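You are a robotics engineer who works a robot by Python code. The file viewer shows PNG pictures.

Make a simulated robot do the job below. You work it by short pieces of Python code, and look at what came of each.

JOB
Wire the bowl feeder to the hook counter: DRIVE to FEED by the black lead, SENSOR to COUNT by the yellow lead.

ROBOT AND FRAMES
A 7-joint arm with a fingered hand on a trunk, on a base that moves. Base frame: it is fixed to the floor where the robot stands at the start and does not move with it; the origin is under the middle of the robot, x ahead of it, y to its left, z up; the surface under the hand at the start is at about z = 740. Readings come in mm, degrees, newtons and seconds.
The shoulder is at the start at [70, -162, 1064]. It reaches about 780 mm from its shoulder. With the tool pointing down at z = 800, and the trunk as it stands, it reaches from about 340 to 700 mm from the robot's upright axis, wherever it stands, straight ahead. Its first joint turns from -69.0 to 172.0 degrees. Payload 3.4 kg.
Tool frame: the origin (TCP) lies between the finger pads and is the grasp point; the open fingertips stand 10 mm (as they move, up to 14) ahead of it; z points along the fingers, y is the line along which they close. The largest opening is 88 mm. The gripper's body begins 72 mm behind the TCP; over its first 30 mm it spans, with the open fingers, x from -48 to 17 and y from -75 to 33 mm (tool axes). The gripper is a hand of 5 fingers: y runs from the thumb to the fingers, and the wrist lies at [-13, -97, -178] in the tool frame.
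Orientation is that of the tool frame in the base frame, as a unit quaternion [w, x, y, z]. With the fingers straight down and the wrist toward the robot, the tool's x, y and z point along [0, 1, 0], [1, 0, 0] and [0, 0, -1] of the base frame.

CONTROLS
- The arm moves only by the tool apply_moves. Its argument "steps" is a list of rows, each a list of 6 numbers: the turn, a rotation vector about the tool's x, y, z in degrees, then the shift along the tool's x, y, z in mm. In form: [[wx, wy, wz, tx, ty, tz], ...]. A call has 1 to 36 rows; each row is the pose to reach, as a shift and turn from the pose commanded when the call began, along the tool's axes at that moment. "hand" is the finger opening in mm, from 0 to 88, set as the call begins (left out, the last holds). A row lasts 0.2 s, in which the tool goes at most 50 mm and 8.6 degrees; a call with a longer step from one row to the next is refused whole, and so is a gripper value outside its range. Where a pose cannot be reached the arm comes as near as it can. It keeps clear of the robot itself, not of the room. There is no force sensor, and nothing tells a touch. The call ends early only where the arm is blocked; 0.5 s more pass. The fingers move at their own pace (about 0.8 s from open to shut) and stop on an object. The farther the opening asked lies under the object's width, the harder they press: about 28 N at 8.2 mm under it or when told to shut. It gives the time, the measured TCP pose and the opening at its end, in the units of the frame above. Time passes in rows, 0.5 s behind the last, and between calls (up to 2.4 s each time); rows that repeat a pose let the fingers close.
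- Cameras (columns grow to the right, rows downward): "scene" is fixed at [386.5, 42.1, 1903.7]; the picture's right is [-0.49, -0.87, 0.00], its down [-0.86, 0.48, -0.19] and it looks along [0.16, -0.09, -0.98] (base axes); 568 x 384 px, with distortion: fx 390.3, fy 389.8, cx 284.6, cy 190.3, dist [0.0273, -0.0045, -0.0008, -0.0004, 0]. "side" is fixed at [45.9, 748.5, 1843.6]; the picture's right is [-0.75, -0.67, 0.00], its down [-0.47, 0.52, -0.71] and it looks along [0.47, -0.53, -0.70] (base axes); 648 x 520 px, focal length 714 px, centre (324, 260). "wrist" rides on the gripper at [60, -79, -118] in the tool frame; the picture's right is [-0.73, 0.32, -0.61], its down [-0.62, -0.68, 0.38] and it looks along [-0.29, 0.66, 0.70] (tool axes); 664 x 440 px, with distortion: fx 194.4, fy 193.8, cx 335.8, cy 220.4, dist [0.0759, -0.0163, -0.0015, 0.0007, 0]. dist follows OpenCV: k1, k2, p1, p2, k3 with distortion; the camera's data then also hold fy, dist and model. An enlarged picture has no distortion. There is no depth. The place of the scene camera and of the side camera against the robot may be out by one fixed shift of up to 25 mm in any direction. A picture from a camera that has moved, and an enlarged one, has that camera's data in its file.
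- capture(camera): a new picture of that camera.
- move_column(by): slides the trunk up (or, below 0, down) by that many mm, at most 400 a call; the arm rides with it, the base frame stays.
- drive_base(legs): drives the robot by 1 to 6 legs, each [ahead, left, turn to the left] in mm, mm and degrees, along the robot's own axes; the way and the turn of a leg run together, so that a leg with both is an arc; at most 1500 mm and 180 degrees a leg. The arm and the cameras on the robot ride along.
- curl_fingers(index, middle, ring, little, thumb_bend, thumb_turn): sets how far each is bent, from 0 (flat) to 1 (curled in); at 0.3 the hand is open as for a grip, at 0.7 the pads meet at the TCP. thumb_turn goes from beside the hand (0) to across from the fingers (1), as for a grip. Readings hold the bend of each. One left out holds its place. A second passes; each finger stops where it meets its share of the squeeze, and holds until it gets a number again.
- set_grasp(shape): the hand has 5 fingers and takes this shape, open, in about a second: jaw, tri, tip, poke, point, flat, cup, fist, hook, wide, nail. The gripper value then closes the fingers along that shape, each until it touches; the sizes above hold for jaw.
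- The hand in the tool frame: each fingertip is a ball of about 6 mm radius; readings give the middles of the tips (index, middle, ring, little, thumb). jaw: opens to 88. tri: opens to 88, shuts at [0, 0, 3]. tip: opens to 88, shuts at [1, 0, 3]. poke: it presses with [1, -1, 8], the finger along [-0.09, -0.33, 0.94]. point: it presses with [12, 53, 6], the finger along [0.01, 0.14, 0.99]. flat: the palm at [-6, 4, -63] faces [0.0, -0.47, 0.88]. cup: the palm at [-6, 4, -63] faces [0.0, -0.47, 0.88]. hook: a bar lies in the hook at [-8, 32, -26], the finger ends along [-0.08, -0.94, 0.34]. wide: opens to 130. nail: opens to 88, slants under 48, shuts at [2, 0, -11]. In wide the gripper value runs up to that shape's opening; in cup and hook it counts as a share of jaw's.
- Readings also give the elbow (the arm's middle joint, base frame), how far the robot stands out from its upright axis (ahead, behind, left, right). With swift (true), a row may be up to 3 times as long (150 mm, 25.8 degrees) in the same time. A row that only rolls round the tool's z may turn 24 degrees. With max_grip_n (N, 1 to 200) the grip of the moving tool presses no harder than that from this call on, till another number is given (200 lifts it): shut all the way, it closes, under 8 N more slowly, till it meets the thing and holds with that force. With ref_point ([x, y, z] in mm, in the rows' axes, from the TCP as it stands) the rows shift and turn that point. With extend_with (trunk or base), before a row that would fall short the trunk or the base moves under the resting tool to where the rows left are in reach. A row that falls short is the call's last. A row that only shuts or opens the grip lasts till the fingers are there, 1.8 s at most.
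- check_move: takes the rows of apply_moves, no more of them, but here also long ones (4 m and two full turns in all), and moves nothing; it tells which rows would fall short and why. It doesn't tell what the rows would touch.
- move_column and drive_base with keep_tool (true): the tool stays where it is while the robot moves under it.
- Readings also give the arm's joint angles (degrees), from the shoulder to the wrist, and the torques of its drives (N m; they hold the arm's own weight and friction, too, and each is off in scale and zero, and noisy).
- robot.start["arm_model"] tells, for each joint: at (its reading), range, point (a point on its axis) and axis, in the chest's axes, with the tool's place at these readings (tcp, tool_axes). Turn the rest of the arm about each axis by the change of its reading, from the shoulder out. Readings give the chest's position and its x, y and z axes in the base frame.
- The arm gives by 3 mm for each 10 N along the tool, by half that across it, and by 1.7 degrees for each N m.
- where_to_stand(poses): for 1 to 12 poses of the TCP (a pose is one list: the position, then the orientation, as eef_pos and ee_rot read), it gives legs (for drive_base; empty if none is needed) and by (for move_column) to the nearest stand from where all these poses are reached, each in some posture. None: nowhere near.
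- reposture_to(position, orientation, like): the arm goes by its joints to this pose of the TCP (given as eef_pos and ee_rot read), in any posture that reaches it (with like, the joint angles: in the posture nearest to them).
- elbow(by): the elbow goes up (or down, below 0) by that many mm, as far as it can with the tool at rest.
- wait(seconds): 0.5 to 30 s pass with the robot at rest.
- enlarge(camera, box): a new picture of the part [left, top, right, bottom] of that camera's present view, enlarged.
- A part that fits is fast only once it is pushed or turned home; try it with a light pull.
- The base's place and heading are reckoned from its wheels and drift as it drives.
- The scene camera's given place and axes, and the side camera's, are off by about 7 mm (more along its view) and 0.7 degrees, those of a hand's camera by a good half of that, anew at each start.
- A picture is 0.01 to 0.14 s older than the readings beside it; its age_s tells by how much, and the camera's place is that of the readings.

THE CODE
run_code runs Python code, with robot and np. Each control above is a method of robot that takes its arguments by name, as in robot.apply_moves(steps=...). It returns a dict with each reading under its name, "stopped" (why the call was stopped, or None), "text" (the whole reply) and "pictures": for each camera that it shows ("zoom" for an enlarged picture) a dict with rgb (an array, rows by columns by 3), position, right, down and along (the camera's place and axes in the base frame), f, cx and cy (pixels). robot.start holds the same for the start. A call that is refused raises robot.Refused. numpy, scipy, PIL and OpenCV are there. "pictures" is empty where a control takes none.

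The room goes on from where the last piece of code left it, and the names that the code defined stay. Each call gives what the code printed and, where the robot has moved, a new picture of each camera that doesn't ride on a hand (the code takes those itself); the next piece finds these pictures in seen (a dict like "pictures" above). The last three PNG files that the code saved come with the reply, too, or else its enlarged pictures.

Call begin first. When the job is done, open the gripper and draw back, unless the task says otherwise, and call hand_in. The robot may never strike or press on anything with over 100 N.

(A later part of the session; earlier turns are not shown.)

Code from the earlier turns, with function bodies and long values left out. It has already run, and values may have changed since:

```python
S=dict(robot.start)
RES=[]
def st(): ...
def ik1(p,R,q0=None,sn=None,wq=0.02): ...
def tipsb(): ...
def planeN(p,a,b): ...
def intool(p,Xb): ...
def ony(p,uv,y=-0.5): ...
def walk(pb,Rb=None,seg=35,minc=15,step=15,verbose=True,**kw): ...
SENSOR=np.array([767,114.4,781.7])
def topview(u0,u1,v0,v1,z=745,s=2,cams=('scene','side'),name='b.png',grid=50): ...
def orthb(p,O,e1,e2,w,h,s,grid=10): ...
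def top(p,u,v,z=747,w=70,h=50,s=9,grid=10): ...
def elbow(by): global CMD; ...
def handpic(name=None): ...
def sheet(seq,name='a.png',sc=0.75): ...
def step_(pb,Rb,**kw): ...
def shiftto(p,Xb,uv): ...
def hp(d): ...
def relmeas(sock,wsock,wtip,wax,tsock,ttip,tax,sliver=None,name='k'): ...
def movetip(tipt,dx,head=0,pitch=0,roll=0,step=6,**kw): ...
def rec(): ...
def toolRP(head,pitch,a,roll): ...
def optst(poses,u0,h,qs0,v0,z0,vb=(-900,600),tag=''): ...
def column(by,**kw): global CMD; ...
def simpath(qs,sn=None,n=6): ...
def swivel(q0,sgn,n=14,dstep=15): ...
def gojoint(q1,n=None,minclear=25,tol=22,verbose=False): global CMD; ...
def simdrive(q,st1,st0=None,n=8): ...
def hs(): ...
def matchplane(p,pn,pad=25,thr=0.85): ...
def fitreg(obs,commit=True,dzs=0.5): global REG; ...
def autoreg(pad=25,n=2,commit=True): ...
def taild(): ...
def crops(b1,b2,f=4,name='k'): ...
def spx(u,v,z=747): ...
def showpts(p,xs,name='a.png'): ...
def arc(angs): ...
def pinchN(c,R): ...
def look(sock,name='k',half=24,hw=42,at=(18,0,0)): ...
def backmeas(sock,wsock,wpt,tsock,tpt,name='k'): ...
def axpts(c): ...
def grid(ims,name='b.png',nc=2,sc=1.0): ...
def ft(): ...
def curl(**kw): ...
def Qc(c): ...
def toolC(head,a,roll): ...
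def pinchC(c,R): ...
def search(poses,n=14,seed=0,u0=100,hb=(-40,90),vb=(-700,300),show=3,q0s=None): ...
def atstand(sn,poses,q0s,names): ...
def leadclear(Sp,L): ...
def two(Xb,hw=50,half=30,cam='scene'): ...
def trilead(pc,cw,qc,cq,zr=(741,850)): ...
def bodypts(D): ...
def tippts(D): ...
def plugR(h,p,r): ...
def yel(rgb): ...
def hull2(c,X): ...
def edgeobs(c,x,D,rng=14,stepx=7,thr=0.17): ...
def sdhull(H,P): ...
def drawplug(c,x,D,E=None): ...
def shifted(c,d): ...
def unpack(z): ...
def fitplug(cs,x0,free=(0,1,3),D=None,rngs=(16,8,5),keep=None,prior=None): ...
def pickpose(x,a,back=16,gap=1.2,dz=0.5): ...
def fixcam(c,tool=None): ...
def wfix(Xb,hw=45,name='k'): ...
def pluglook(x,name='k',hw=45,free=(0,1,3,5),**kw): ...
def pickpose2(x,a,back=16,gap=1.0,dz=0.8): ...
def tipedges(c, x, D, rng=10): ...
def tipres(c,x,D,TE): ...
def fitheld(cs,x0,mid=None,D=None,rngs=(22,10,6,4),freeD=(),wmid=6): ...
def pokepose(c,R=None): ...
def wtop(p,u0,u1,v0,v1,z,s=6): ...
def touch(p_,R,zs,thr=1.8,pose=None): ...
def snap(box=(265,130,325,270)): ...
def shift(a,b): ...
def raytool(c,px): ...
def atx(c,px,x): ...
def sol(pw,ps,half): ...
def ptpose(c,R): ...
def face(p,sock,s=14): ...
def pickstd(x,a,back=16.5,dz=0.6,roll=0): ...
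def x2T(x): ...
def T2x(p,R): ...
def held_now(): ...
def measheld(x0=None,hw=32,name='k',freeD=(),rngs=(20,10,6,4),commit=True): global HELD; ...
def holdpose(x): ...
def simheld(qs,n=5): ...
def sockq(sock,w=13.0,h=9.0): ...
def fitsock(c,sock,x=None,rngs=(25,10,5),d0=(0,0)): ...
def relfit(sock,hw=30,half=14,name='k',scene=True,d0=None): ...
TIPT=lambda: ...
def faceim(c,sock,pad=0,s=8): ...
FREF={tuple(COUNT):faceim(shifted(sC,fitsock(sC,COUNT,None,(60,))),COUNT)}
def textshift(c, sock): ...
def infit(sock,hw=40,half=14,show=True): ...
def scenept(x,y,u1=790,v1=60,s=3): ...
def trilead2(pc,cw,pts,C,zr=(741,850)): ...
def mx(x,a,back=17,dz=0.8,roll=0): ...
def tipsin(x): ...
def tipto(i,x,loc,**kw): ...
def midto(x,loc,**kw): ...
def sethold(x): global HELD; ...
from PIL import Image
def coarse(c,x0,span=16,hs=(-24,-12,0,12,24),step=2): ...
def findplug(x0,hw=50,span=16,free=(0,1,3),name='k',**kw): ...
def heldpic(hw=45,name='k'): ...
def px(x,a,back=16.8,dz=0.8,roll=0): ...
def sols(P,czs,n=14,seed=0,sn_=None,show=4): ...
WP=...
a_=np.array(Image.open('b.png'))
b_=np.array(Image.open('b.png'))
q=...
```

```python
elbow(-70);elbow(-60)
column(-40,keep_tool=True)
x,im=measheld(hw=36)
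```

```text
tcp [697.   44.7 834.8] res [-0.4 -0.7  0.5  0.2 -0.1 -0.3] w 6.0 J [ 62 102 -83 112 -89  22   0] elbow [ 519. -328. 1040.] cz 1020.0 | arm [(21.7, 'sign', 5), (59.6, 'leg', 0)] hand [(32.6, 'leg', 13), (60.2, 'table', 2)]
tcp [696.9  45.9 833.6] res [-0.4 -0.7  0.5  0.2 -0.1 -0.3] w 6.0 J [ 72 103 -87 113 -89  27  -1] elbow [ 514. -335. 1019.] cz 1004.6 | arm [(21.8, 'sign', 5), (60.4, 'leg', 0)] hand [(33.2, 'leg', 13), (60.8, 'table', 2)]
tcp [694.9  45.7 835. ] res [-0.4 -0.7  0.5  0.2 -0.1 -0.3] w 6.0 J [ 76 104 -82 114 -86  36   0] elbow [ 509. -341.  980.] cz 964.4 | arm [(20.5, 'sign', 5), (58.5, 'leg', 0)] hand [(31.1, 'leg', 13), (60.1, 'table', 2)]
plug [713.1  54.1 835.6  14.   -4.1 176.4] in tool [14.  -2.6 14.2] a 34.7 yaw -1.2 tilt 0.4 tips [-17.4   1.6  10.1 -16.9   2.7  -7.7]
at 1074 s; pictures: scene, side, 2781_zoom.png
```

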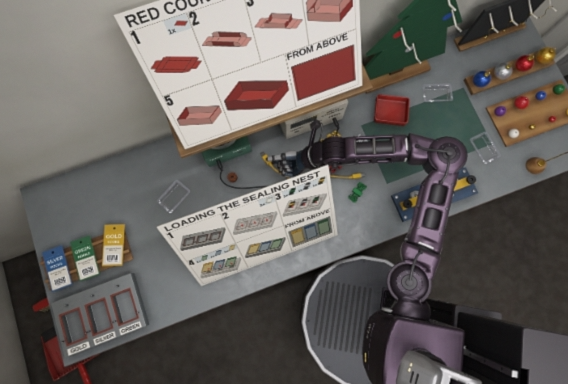

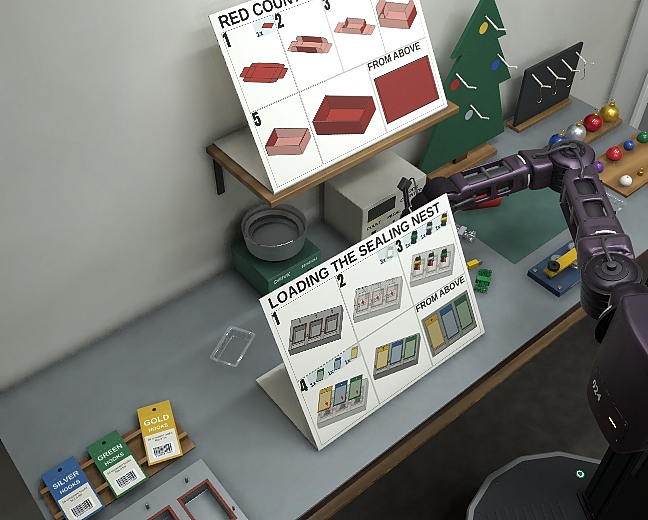

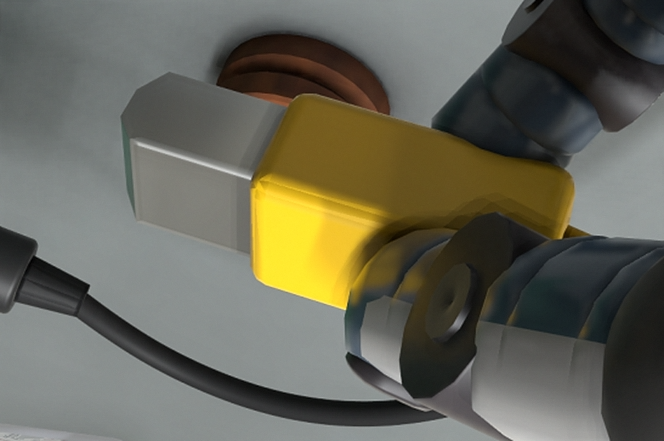

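```python
q=np.array(S['joint angles'])
for k in ([732,80,810,8,0,179],[742,105,792,3,0,180],[745,114.4,785,1,0,180],WP['home']):
    q,t=ik1(*holdpose(k),q0=q,wq=0.05);print(k,t[:230])
walk(*holdpose([732,80,810,8,0,179]),step=6,minc=15)
x,im=measheld(hw=36)
```

```text
[732, 80, 810, 8, 0, 179] q [  90   98 -102  112 -109   28   20] err 0.8 elbow [ 524. -316.  959.] wrist [625. -79. 908.] arm [(28.0, 'sign', 5), (34.8, 'leg', 0)] hand [(28.3, 'leg', 22), (30.2, 'table', 2)]
[742, 105, 792, 3, 0, 180] q [ 100   92 -116  109 -126   28   41] err 1.8 elbow [ 541. -287.  956.] wrist [624. -47. 888.] arm [(19.1, 'leg', 0), (30.1, 'sign', 7)] hand [(12.1, 'table', 2), (27.7, 'leg', 22)]
[745, 114.4, 785, 1, 0, 180] q [  94   89 -111  108 -132   28   49] err 2.3 elbow [ 548. -274.  957.] wrist [623. -34. 881.] arm [(12.1, 'leg', 1), (29.3, 'sign', 7)] hand [(5.1, 'table', 2), (24.9, 'foot', 13)]
[767, 114.4, 781.7, 0, 0, 180] q [  89   88 -107  104 -130   27   47] err 0.8 elbow [ 552. -265.  956.] wrist [639. -30. 878.] arm [(16.1, 'counter', 2), (22.1, 'leg', 5)] hand [(1.9, 'table', 2), (35.8, 'grommet', 0)]
tcp [714.9  72.4 807.8] res [ 1.6 -1.4 -0.1  0.  -0.1  0.1] w 6.0 J [  73   98  -87  113 -112   26   25] elbow [ 528. -315.  971.] cz 964.8 | arm [(26.0, 'sign', 5), (32.9, 'leg', 0)] hand [(26.5, 'leg', 22), (30.0, 'table', 2)]
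plug [734.   80.7 809.1   8.5   0.8 180.3] in tool [13.3 -1.7 15.9] a 35.1 yaw -2.0 tilt 1.8 tips [-18.    3.5   8.9 -17.2   4.2  -8.9]
at 1077 s; pictures: scene, side, 2788_zoom.png
```

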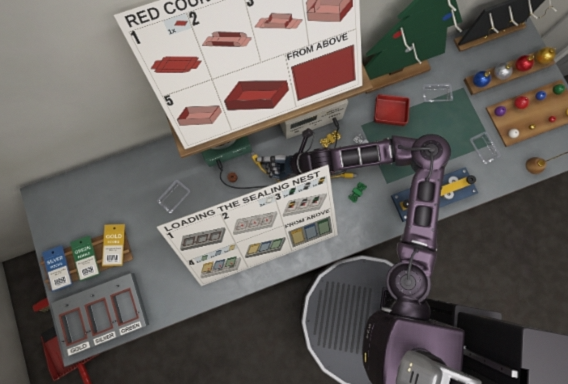

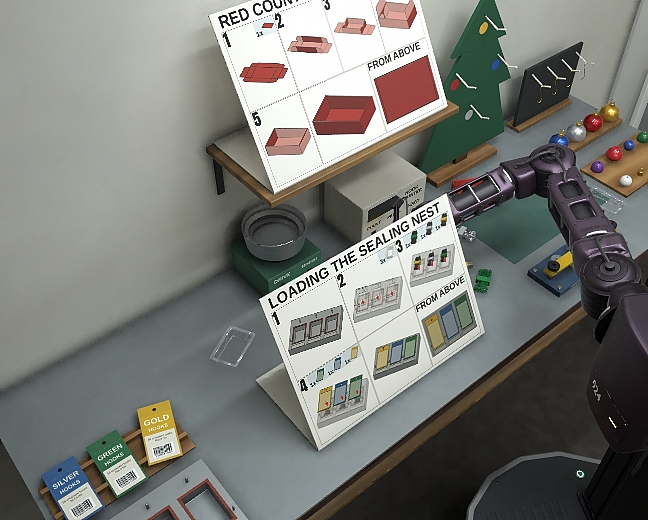

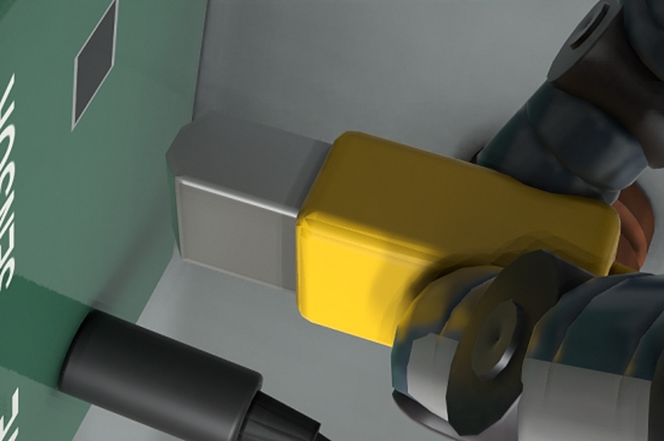

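```python
walk(*holdpose([743,105,792,3,0,180]),step=6,minc=12)
walk(*holdpose([746,114.4,784,0.5,0,180]),step=5,minc=9)
x,im=measheld(hw=36)
print(SENSOR);x1,d=relfit(SENSOR)
```

```text
tcp [723.4  97.6 790.1] res [ 0.1 -0.9 -0.9 -0.1 -0.  -0.1] w 6.0 J [  73   92  -88  112 -128   31   44] elbow [ 544. -287.  960.] cz 964.8 | arm [(16.1, 'leg', 1), (23.7, 'sign', 7)] hand [(14.8, 'table', 2), (25.1, 'leg', 22)]
tcp [723.4  97.6 790.1] res [ 0.1 -0.9 -0.9 -0.1 -0.  -0.1] w 6.0 J [  73   92  -88  112 -128   31   44] elbow [ 544. -287.  960.] cz 964.8 | arm [(16.1, 'leg', 1), (23.7, 'sign', 7)] hand [(14.8, 'table', 2), (25.1, 'leg', 22)]
Traceback (most recent call last):
  File "code287", line 2, in <module>
    walk(*holdpose([746,114.4,784,0.5,0,180]),step=5,minc=9)
    ~~~~^^^^^^^^^^^^^^^^^^^^^^^^^^^^^^^^^^^^^^^^^^^^^^^^^^^^
  File "code36", line 12, in walk
    if c[0]<minc: st();raise RuntimeError('next step too near %s'%(c,))
                       ^^^^^^^^^^^^^^^^^^^^^^^^^^^^^^^^^^^^^^^^^^^^^^^^
RuntimeError: next step too near (8.0, 'leg', 5)
at 1079 s; pictures: scene, side
```

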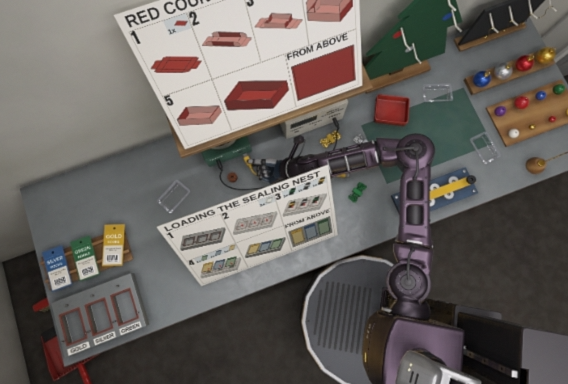

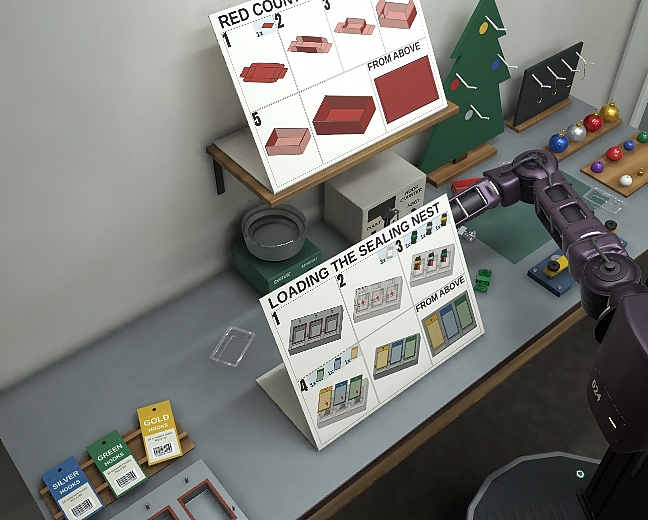

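```python
x,im=measheld(hw=36)
P=holdpose([748.5,113.5,784,1.5,0,180]);print(ik1(*P)[1]);walk(*P,step=5,minc=8)
x,im=measheld(hw=36)
x1,d=relfit(SENSOR)
```

```text
plug [743.2 104.  791.1   2.7   0.3 179.9] in tool [13.3 -1.8 15.9] a 34.9 yaw -2.2 tilt 2.0 tips [-18.    3.5   8.9 -17.1   4.3  -8.9] 
q [  48   89  -63  107 -127   30   43] err 1.8 elbow [ 547. -275.  956.] wrist [628. -34. 887.] arm [(17.6, 'leg', 1), (28.2, 'counter', 2)] hand [(6.1, 'table', 2), (28.4, 'foot', 13)]
tcp [728. 108. 782.] res [-0.5  0.6 -1.1  0.  -0.3  0.2] w 6.0 J [  72   90  -89  110 -131   31   48] elbow [ 551. -275.  955.] cz 964.7 | arm [(11.4, 'leg', 1), (27.6, 'sign', 7)] hand [(5.5, 'table', 2), (24.6, 'foot', 13)]
plug [ 747.8  113.9  783.1    1.5    0.3 -180.1] in tool [13.4 -1.9 15.7] a 34.7 yaw -2.3 tilt 1.9 tips [-17.9   3.4   9.  -17.1   4.1  -8.8] 
tip-sock [-5.74 -0.96  4.12] h,p,r [1.7 0.3 0.1] reading offset [ 0.5 -0.9  2.6] res [-0.5  0.6 -1.1] gap 5.8
at 1080 s; pictures: scene, side, a.png
```

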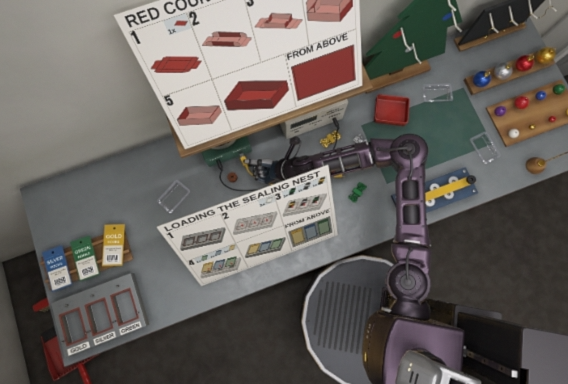

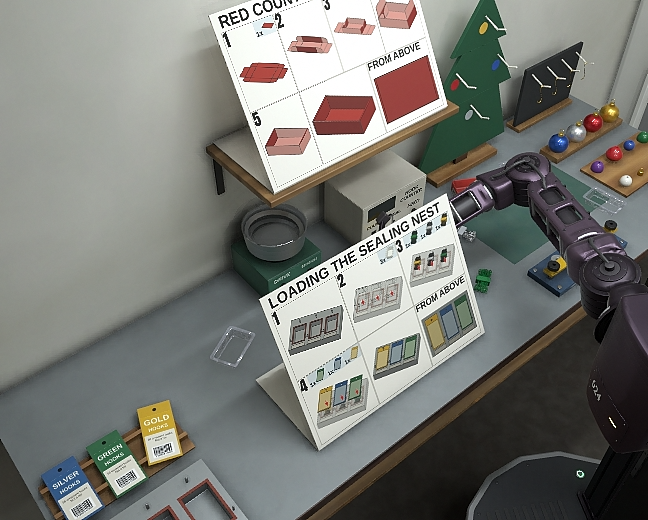

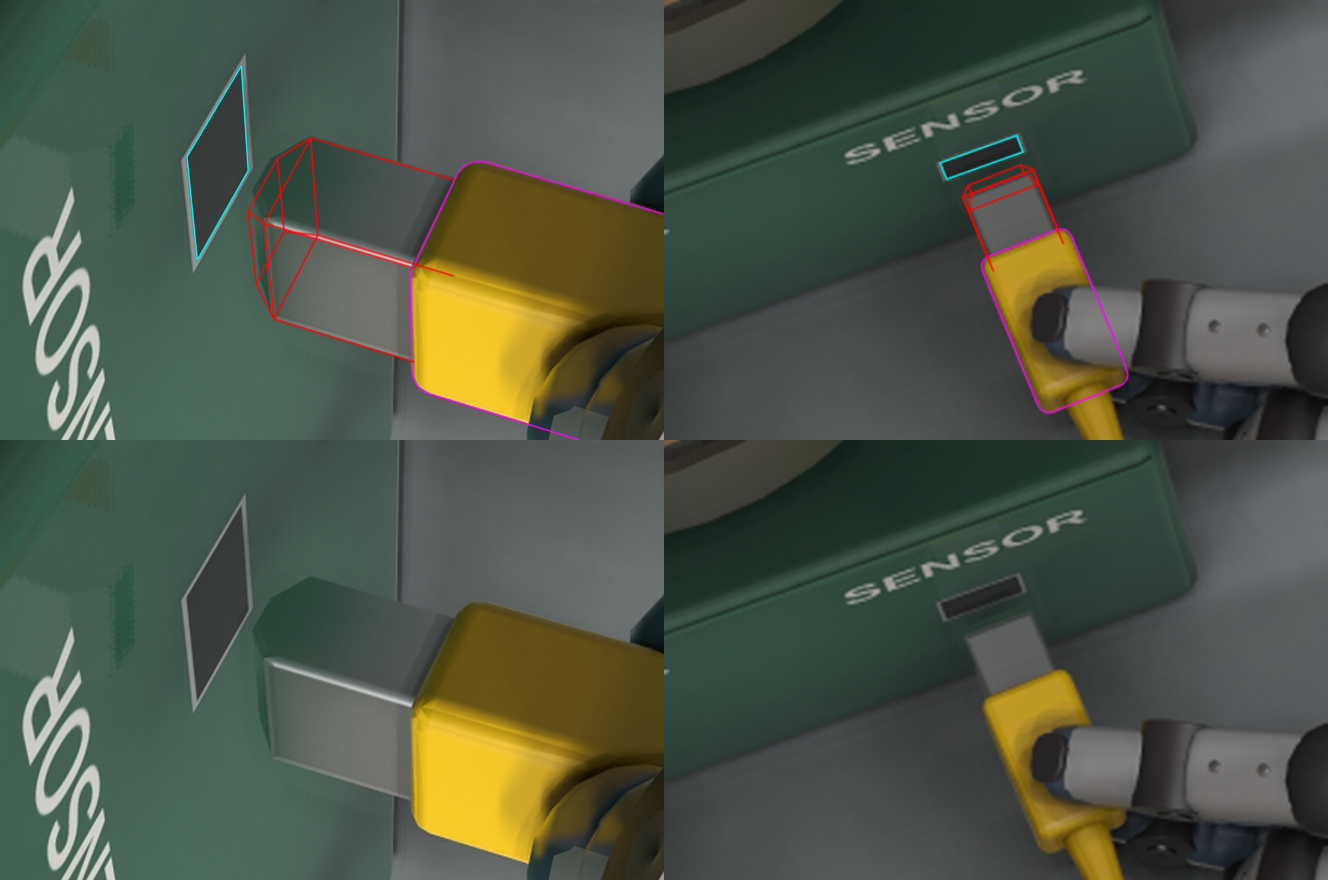

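```python
p=wfix(np.array(SENSOR)+[-6,0,3],40,'k');d_=fitsock(p,SENSOR,x1,(30,));FREF[tuple(SENSOR)]=faceim(shifted(p,d_),SENSOR)
movetip(TIPT(),[1.5,1.0,-3.8],head=-0.8,step=3,hold=1)
x1,d=relfit(SENSOR);st()
```

```text
tip-sock [-4.61 -0.13  0.25] h,p,r [0.6 0.2 0.1] reading offset [-1.6 -1.1  1.4] res [1.2 0.3 0.6] gap 5.8
tcp [731.  109.6 779.5] res [ 1.2  0.3  0.6  0.1 -0.1 -0.1] w 6.0 J [  72   89  -89  109 -133   31   50] elbow [ 552. -272.  954.] cz 964.7 | arm [(9.1, 'leg', 5), (28.5, 'sign', 7)] hand [(1.8, 'table', 2), (22.8, 'foot', 13)]
at 1081 s; pictures: scene, side, a.png
```

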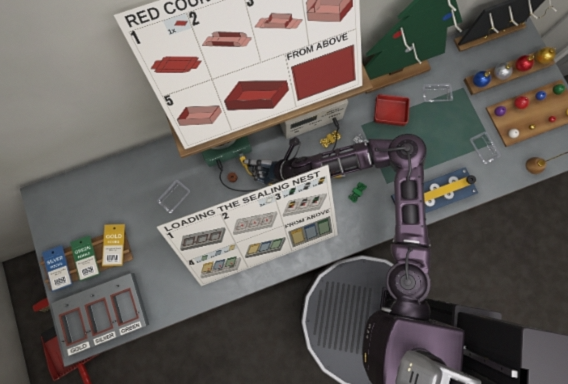

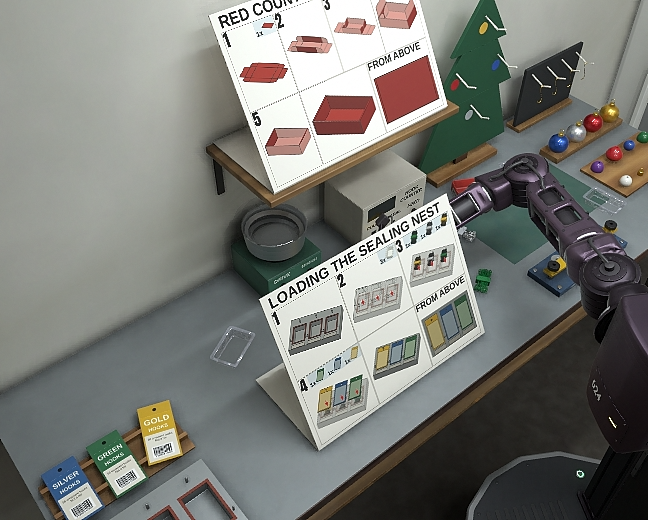

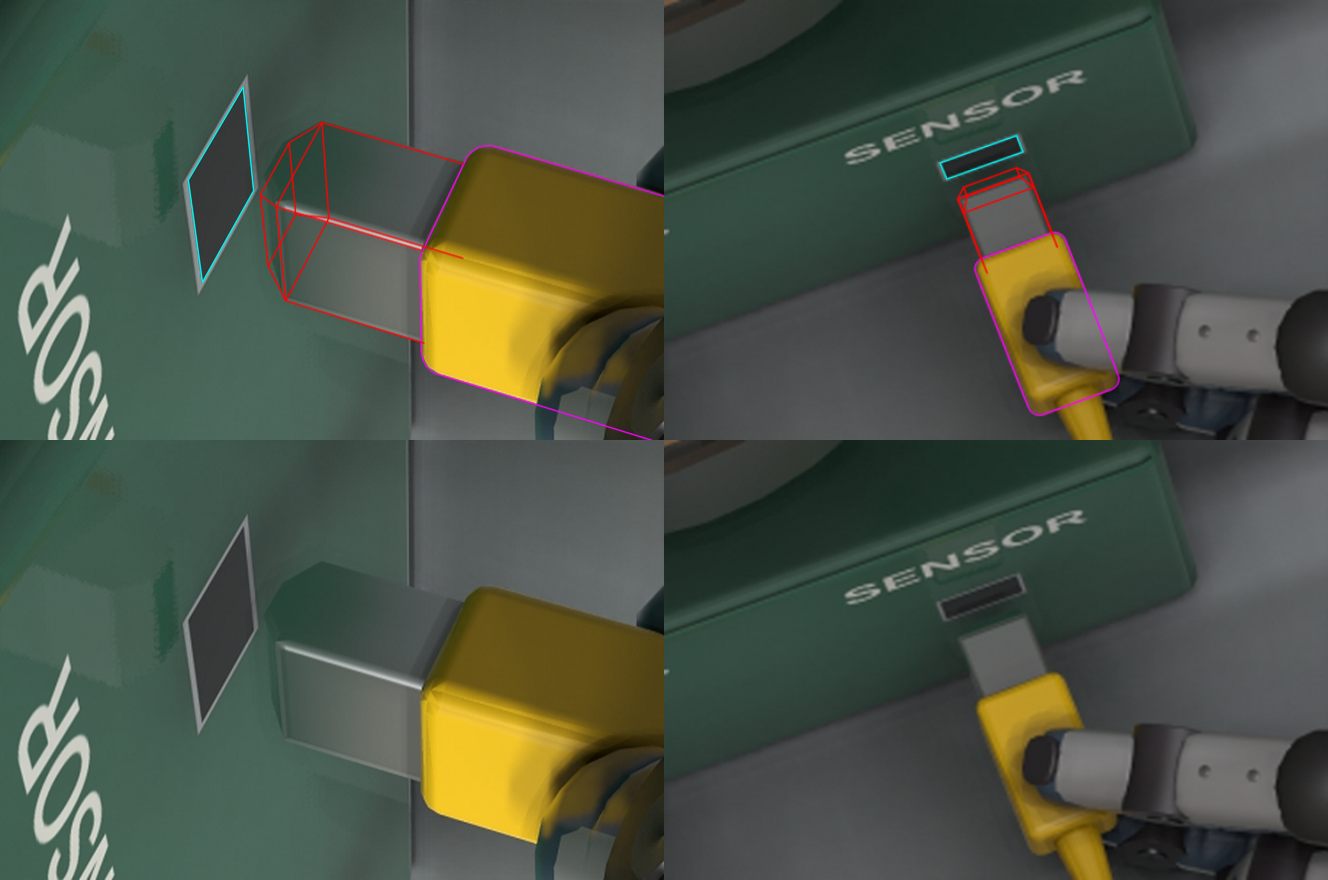

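```python
movetip(TIPT(),[3.6,0.1,0],head=-0.3,step=2,hold=1)
x1,ims=infit(SENSOR);print('tip',np.round(x1[:3]+plugR(*x1[3:])@[13,0,0]-SENSOR,2))
```

```text
shoulder-sock [-14.32  -0.09   0.09] h,p,r [ 0.5 -0.   0.1] cc 0.97 res [-0.   0.5 -0.9] tips [-17.9 -17.1] gap 5.8 [5.3, 4.74, 4.92, -0.67, -0.24, -0.33, 0.04]
tip [-1.32  0.01  0.08]
at 1081 s; pictures: scene, side, a.png
```

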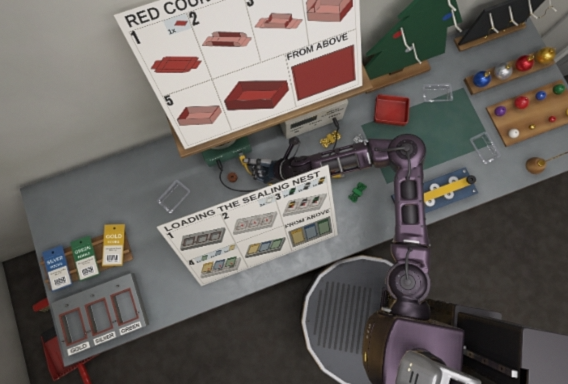

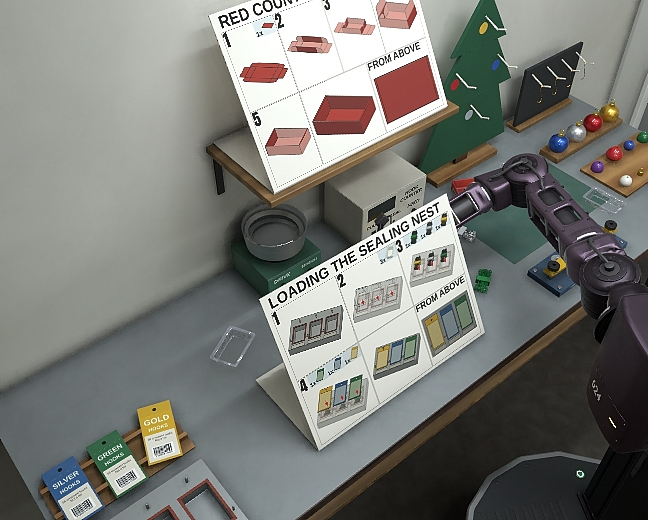

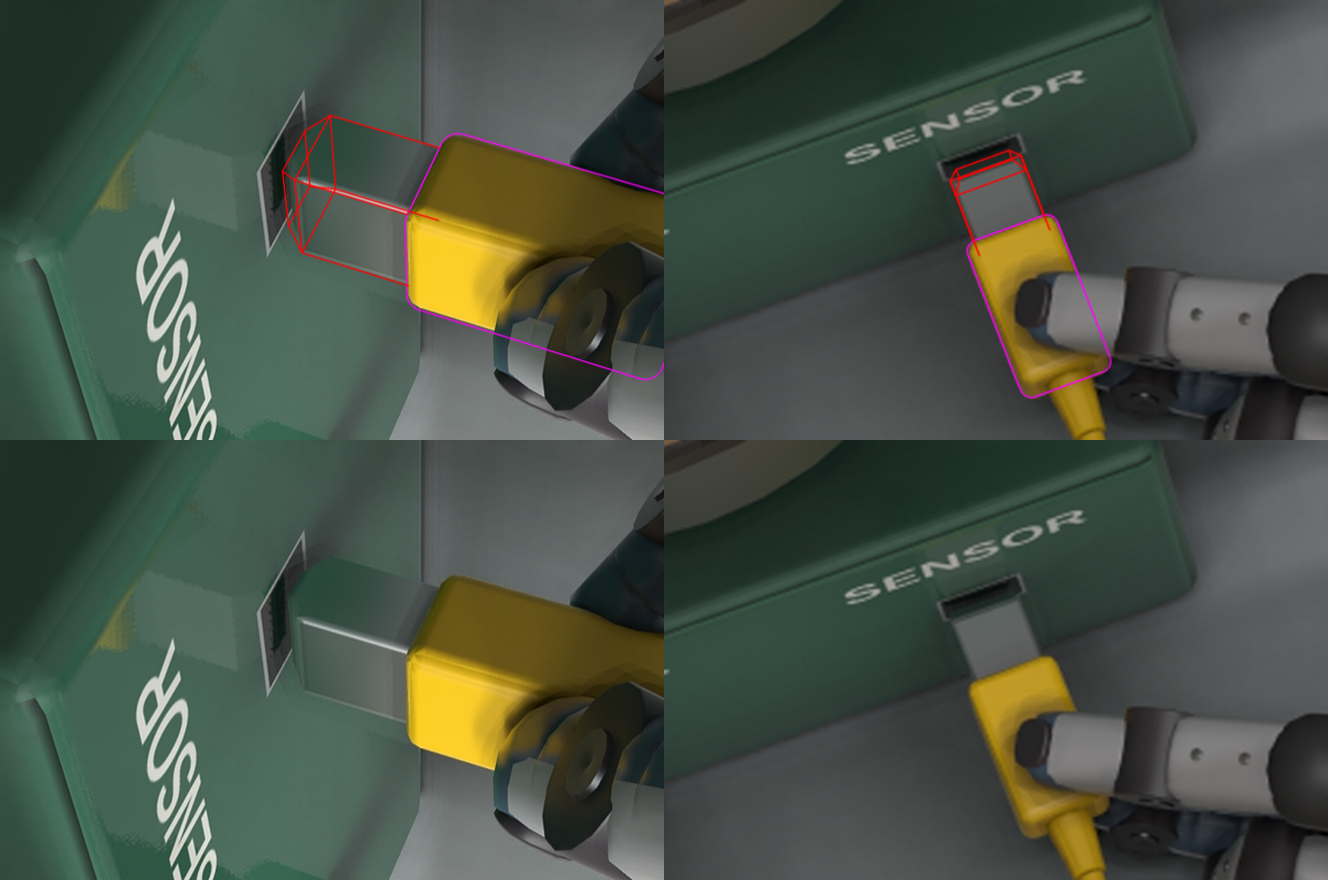

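```python
def feed(sock,n,du=2.0,dv=0,dz=0):
    global x1
    out=[]
    for i in range(n):
        u0=x1[0];movetip(TIPT(),[du,dv,dz],step=1.5,hold=1,check=False);x1,ims=infit(sock,show=False);out+=ims[2:]
        if x1[0]-u0<0.45*du or abs(x1[4])>2.5 or abs(x1[3])>3: print('halt');break
    grid(out[-4:],'a.png',2);return x1
x1=feed(SENSOR,3)
```

```text
shoulder-sock [-13.18   0.49   0.18] h,p,r [0.5 0.2 0.1] cc 0.96 res [-1.   0.7  1. ] tips [-18.  -17.1] gap 5.8 [5.81, 4.45, 5.44, -0.89, -0.11, -0.35, 0.0]
shoulder-sock [-10.77  -0.     0.4 ] h,p,r [-0.7  0.1 -2.5] cc 0.97 res [-0.3  1.6  0.4] tips [-17.3 -16.4] gap 5.8 [6.57, 5.72, 5.48, -1.33, -0.22, -0.46, -0.05]
shoulder-sock [-9.51 -0.53  0.35] h,p,r [ 0.9  0.  -2.8] cc 0.96 res [-1.  -0.2  0.1] tips [-16.8 -16. ] gap 5.8 [6.71, 5.59, 5.83, -2.02, -0.31, -0.21, 0.0]
at 1084 s; pictures: scene, side, a.png
```

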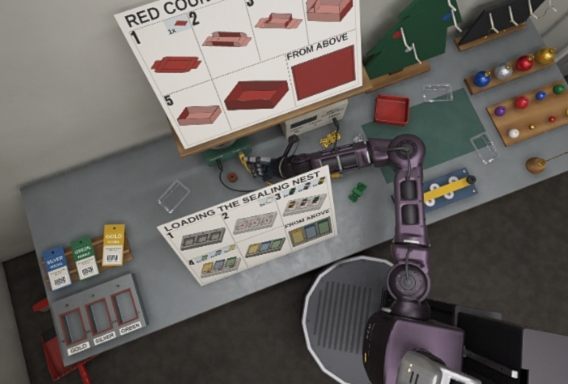

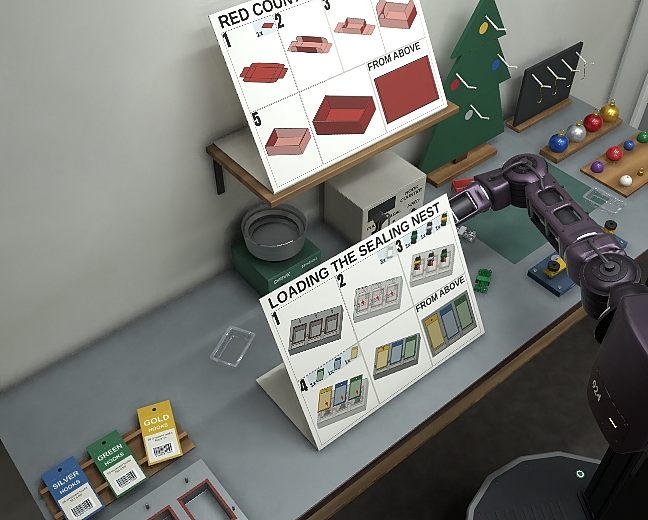

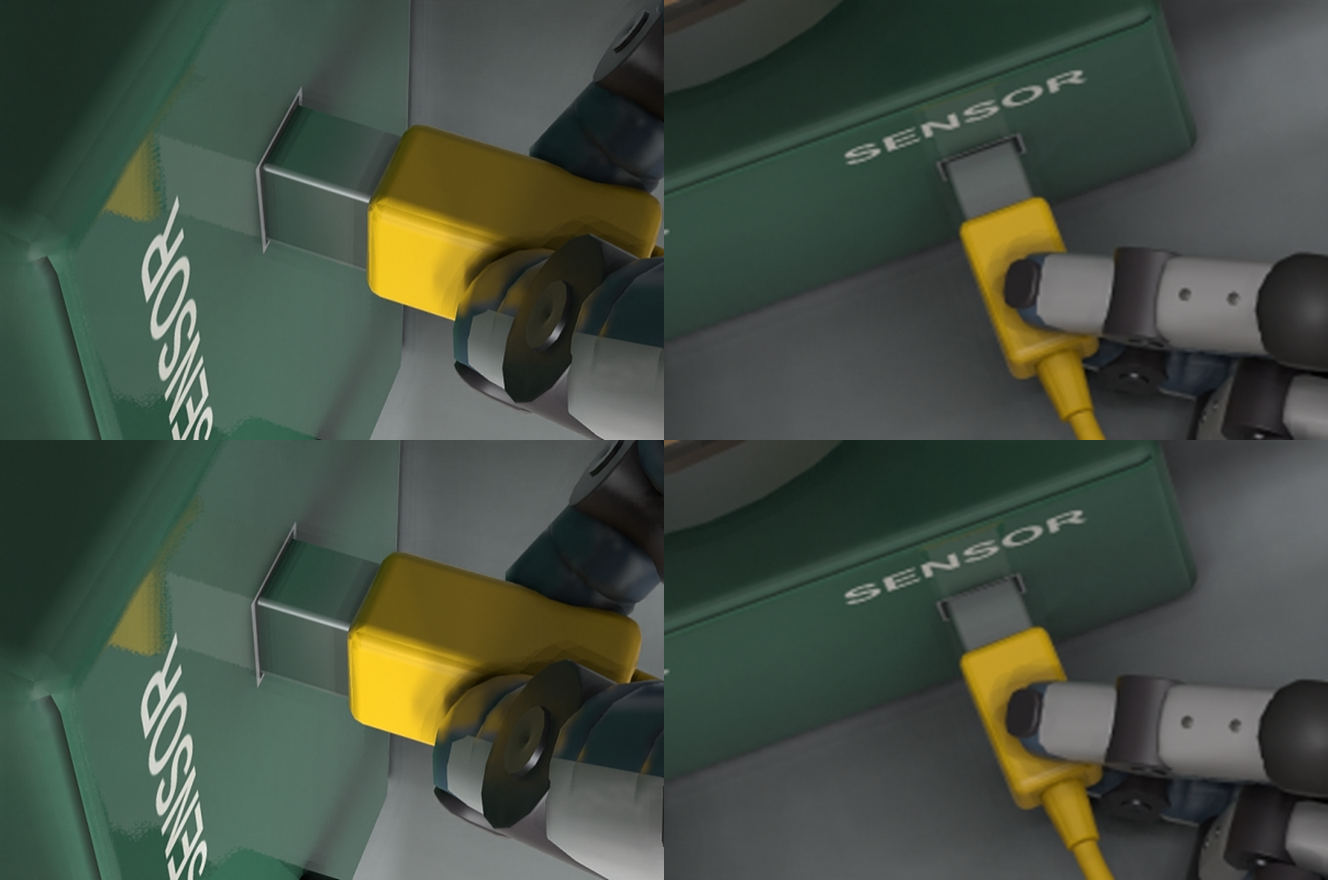

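```python
x1=feed(SENSOR,3,2.0);st()
```

```text
shoulder-sock [-6.79 -0.8  -0.1 ] h,p,r [ 2.4  1.8 -3.4] cc 0.97 res [ 0.1 -1.7 -0.7] tips [-16.9 -17.5] gap 6.1 [6.91, 5.33, 6.15, -1.42, -0.37, -0.26, 0.14]
shoulder-sock [-6.31 -0.47 -0.03] h,p,r [ 1.2  1.2 -3.7] cc 0.97 res [-0.5 -1.2 -0.3] tips [-16.6 -17.4] gap 6.1 [7.03, 6.2, 6.25, -2.54, -0.49, -0.27, 0.08]
halt
tcp [743.1 108.2 778.6] res [-0.5 -1.2 -0.3  0.1  0.   0.1] w 6.0 J [  72   88  -88  106 -129   30   45] elbow [ 553. -269.  954.] cz 964.7 | arm [(18.5, 'leg', 5), (21.8, 'counter', 2)] hand [(2.2, 'table', 2), (18.2, 'feeder', 17)]
at 1086 s; pictures: scene, side, a.png
```

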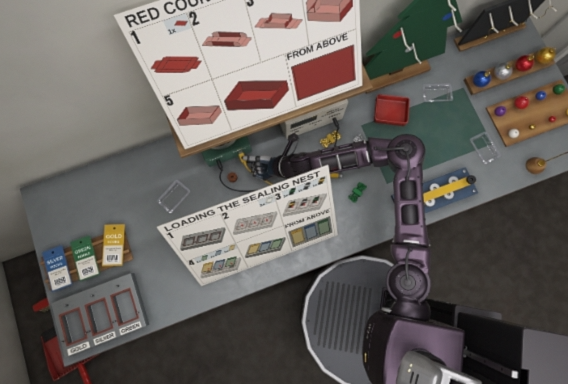

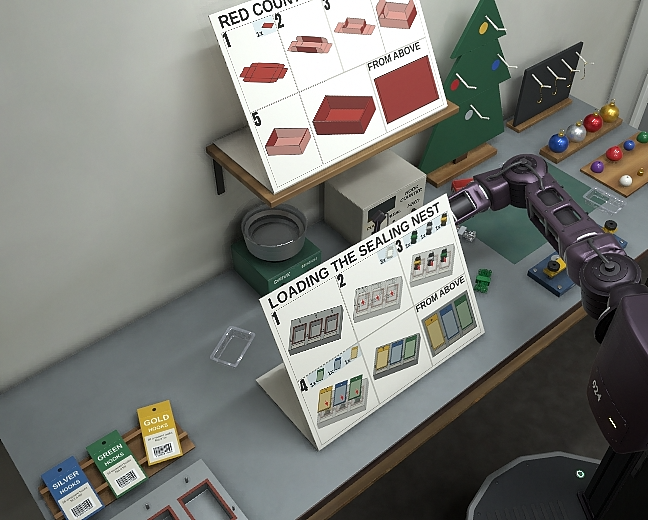

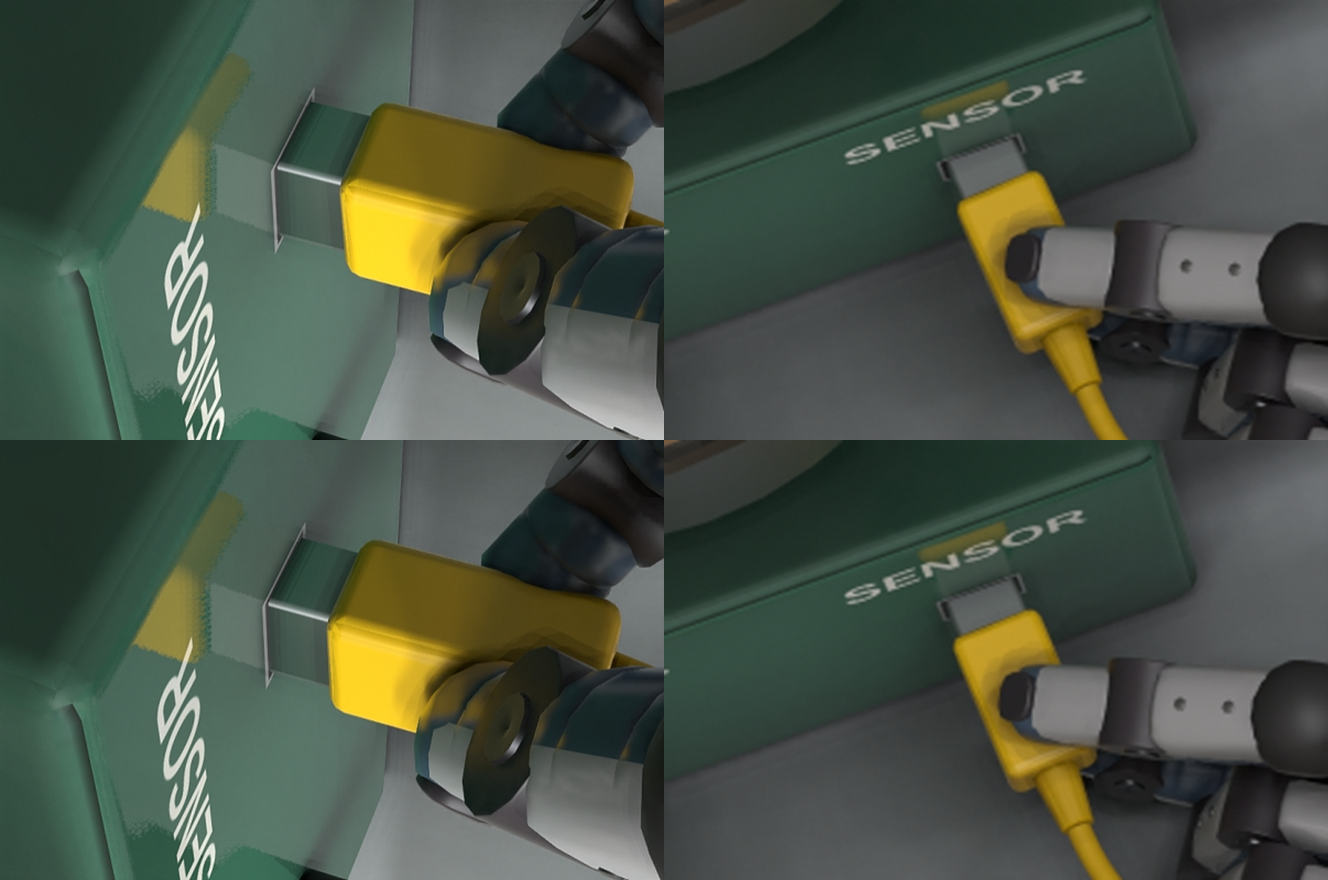

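```python
x1=feed(SENSOR,1,2.0,dv=0.4,dz=0.1);x1=feed(SENSOR,2,1.8);st()
```

```text
shoulder-sock [-6.02 -0.33 -0.03] h,p,r [ 0.7  1.1 -3.8] cc 0.92 res [-2.  -1.1 -0.3] tips [-16.4 -17.2] gap 6.1 [7.43, 6.91, 6.3, -3.21, -0.49, -0.29, 0.05]
halt
shoulder-sock [-5.5  -0.36 -0.2 ] h,p,r [ 0.6  1.8 -4.1] cc 0.94 res [-2.4 -1.4 -0.4] tips [-16.1 -17. ] gap 6.5 [6.91, 6.58, 6.6, -3.71, -0.68, -0.21, 0.19]
halt
tcp [745.  108.2 778.6] res [-2.4 -1.4 -0.4  0.1  0.2  0.3] w 6.0 J [  72   88  -88  105 -128   29   45] elbow [ 553. -269.  954.] cz 965.6 | arm [(19.7, 'counter', 2), (20.5, 'leg', 5)] hand [(2.5, 'table', 2), (16.2, 'feeder', 17)]
at 1087 s; pictures: scene, side, a.png
```

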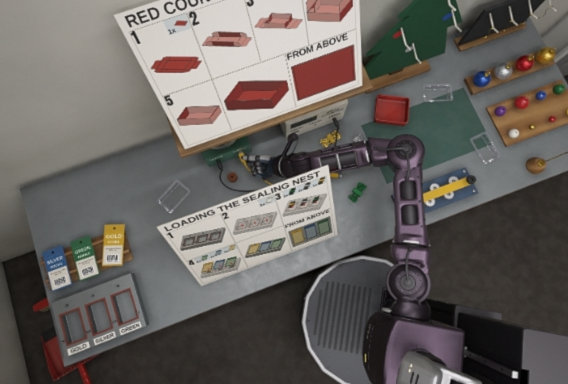

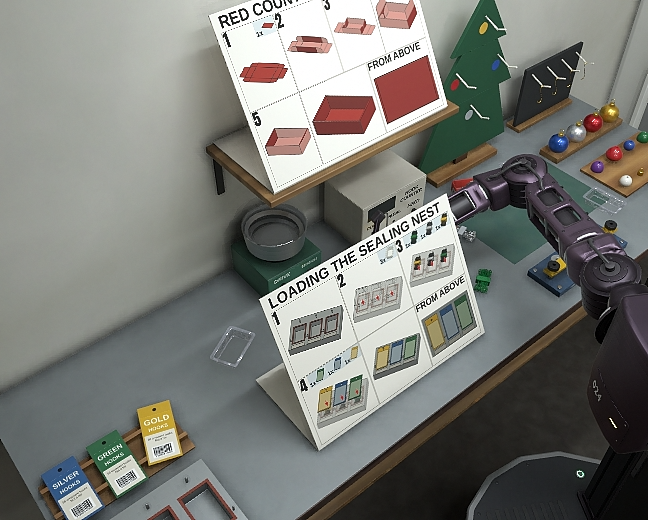

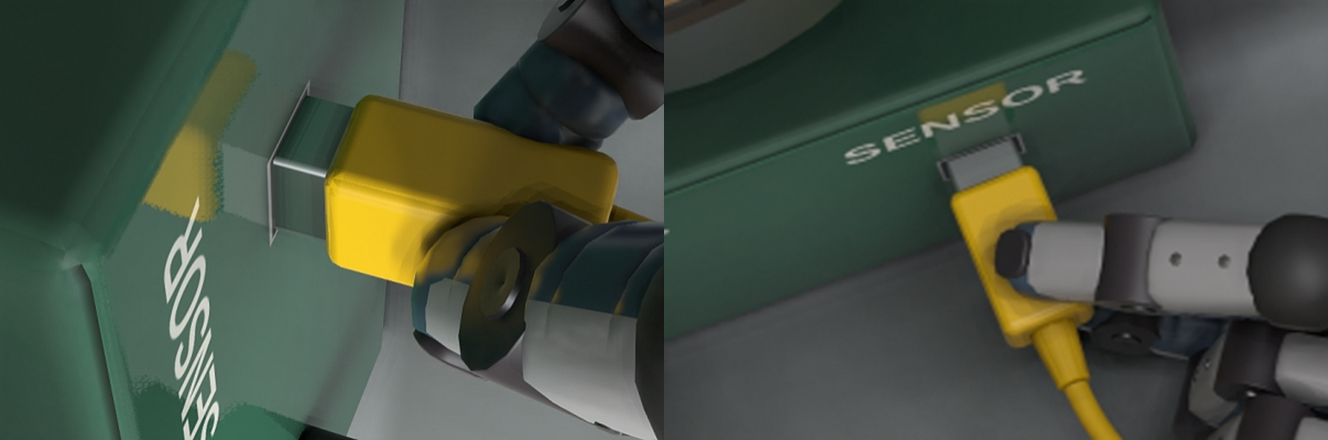

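```python
def push(sock,n,du=1.5,dv=0,dz=0,goal=-0.6):
    global x1
    out=[]
    for i in range(n):
        movetip(TIPT(),[du,dv,dz],step=1.5,hold=1,check=False);x1,ims=infit(sock,show=False);out+=ims[2:]
        if abs(x1[4])>3.5 or abs(x1[3])>4 or x1[0]-sock[0]>goal or RES[-1][0]<-6: print('halt');break
    grid(out[-4:],'a.png',2);return x1
x1=push(SENSOR,3,dz=0.1);st()
```

```text
shoulder-sock [-4.29  1.79 -1.7 ] h,p,r [ 5.4 -0.  -0.3] cc 0.96 res [-3.1 -1.2 -0.3] tips [-16.4 -17.8] gap 6.5 [7.87, 6.95, 7.32, -4.74, -0.98, -0.31, 0.17]
halt
tcp [745.8 108.3 778.8] res [-3.1 -1.2 -0.3  0.1  0.2  0.3] w 6.0 J [  72   88  -88  105 -127   29   44] elbow [ 552. -269.  955.] cz 965.6 | arm [(18.2, 'counter', 2), (22.1, 'leg', 5)] hand [(3.0, 'table', 2), (15.0, 'feeder', 17)]
at 1088 s; pictures: scene, side, a.png
```

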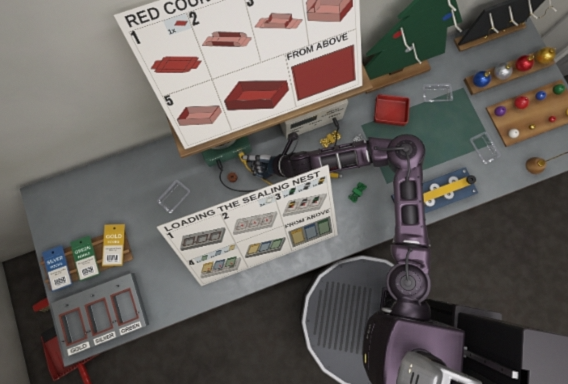

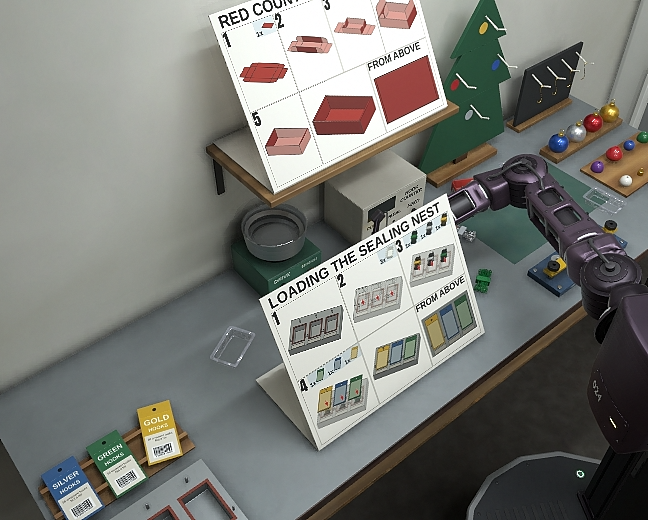

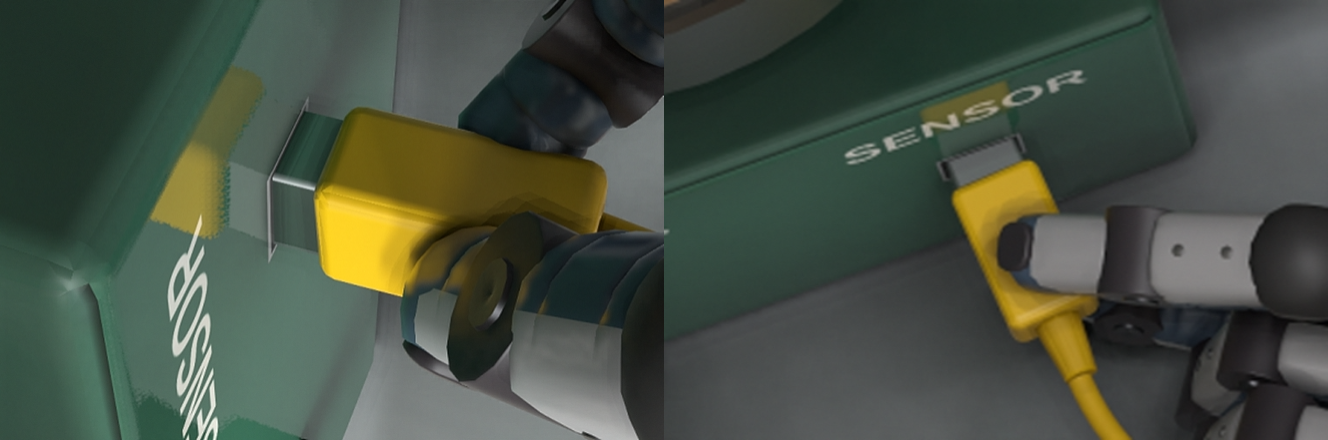

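```python
movetip(TIPT(),[0.8,1.1,0],step=1.5,hold=1,check=False);x1,ims=infit(SENSOR,show=False);out=ims[2:]
movetip(TIPT(),[1.5,0.2,0],step=1.5,hold=1,check=False);x1,ims=infit(SENSOR,show=False);out+=ims[2:];grid(out,'a.png',2);st()
```

```text
shoulder-sock [-4.48 -0.22 -0.18] h,p,r [ 0.8  2.3 -3.6] cc 0.97 res [-3.5 -1.2 -1.4] tips [-15.7 -16.5] gap 6.5 [8.0, 6.88, 7.94, -4.62, -0.91, -0.2, 0.18]
shoulder-sock [-4.4  -0.03 -0.52] h,p,r [ 0.2  2.5 -3. ] cc 0.89 res [-4.2 -1.5  1. ] tips [-15.1 -17.1] gap 6.1 [7.88, 7.88, 7.86, -5.18, -0.87, -0.24, 0.14]
tcp [747.  109.1 780.1] res [-4.2 -1.5  1.   0.1  0.2  0.5] w 6.0 J [  72   88  -88  104 -127   29   43] elbow [ 554. -268.  954.] cz 965.8 | arm [(15.5, 'counter', 2), (24.0, 'leg', 5)] hand [(2.8, 'table', 2), (12.5, 'feeder', 17)]
at 1090 s; pictures: scene, side, a.png
```

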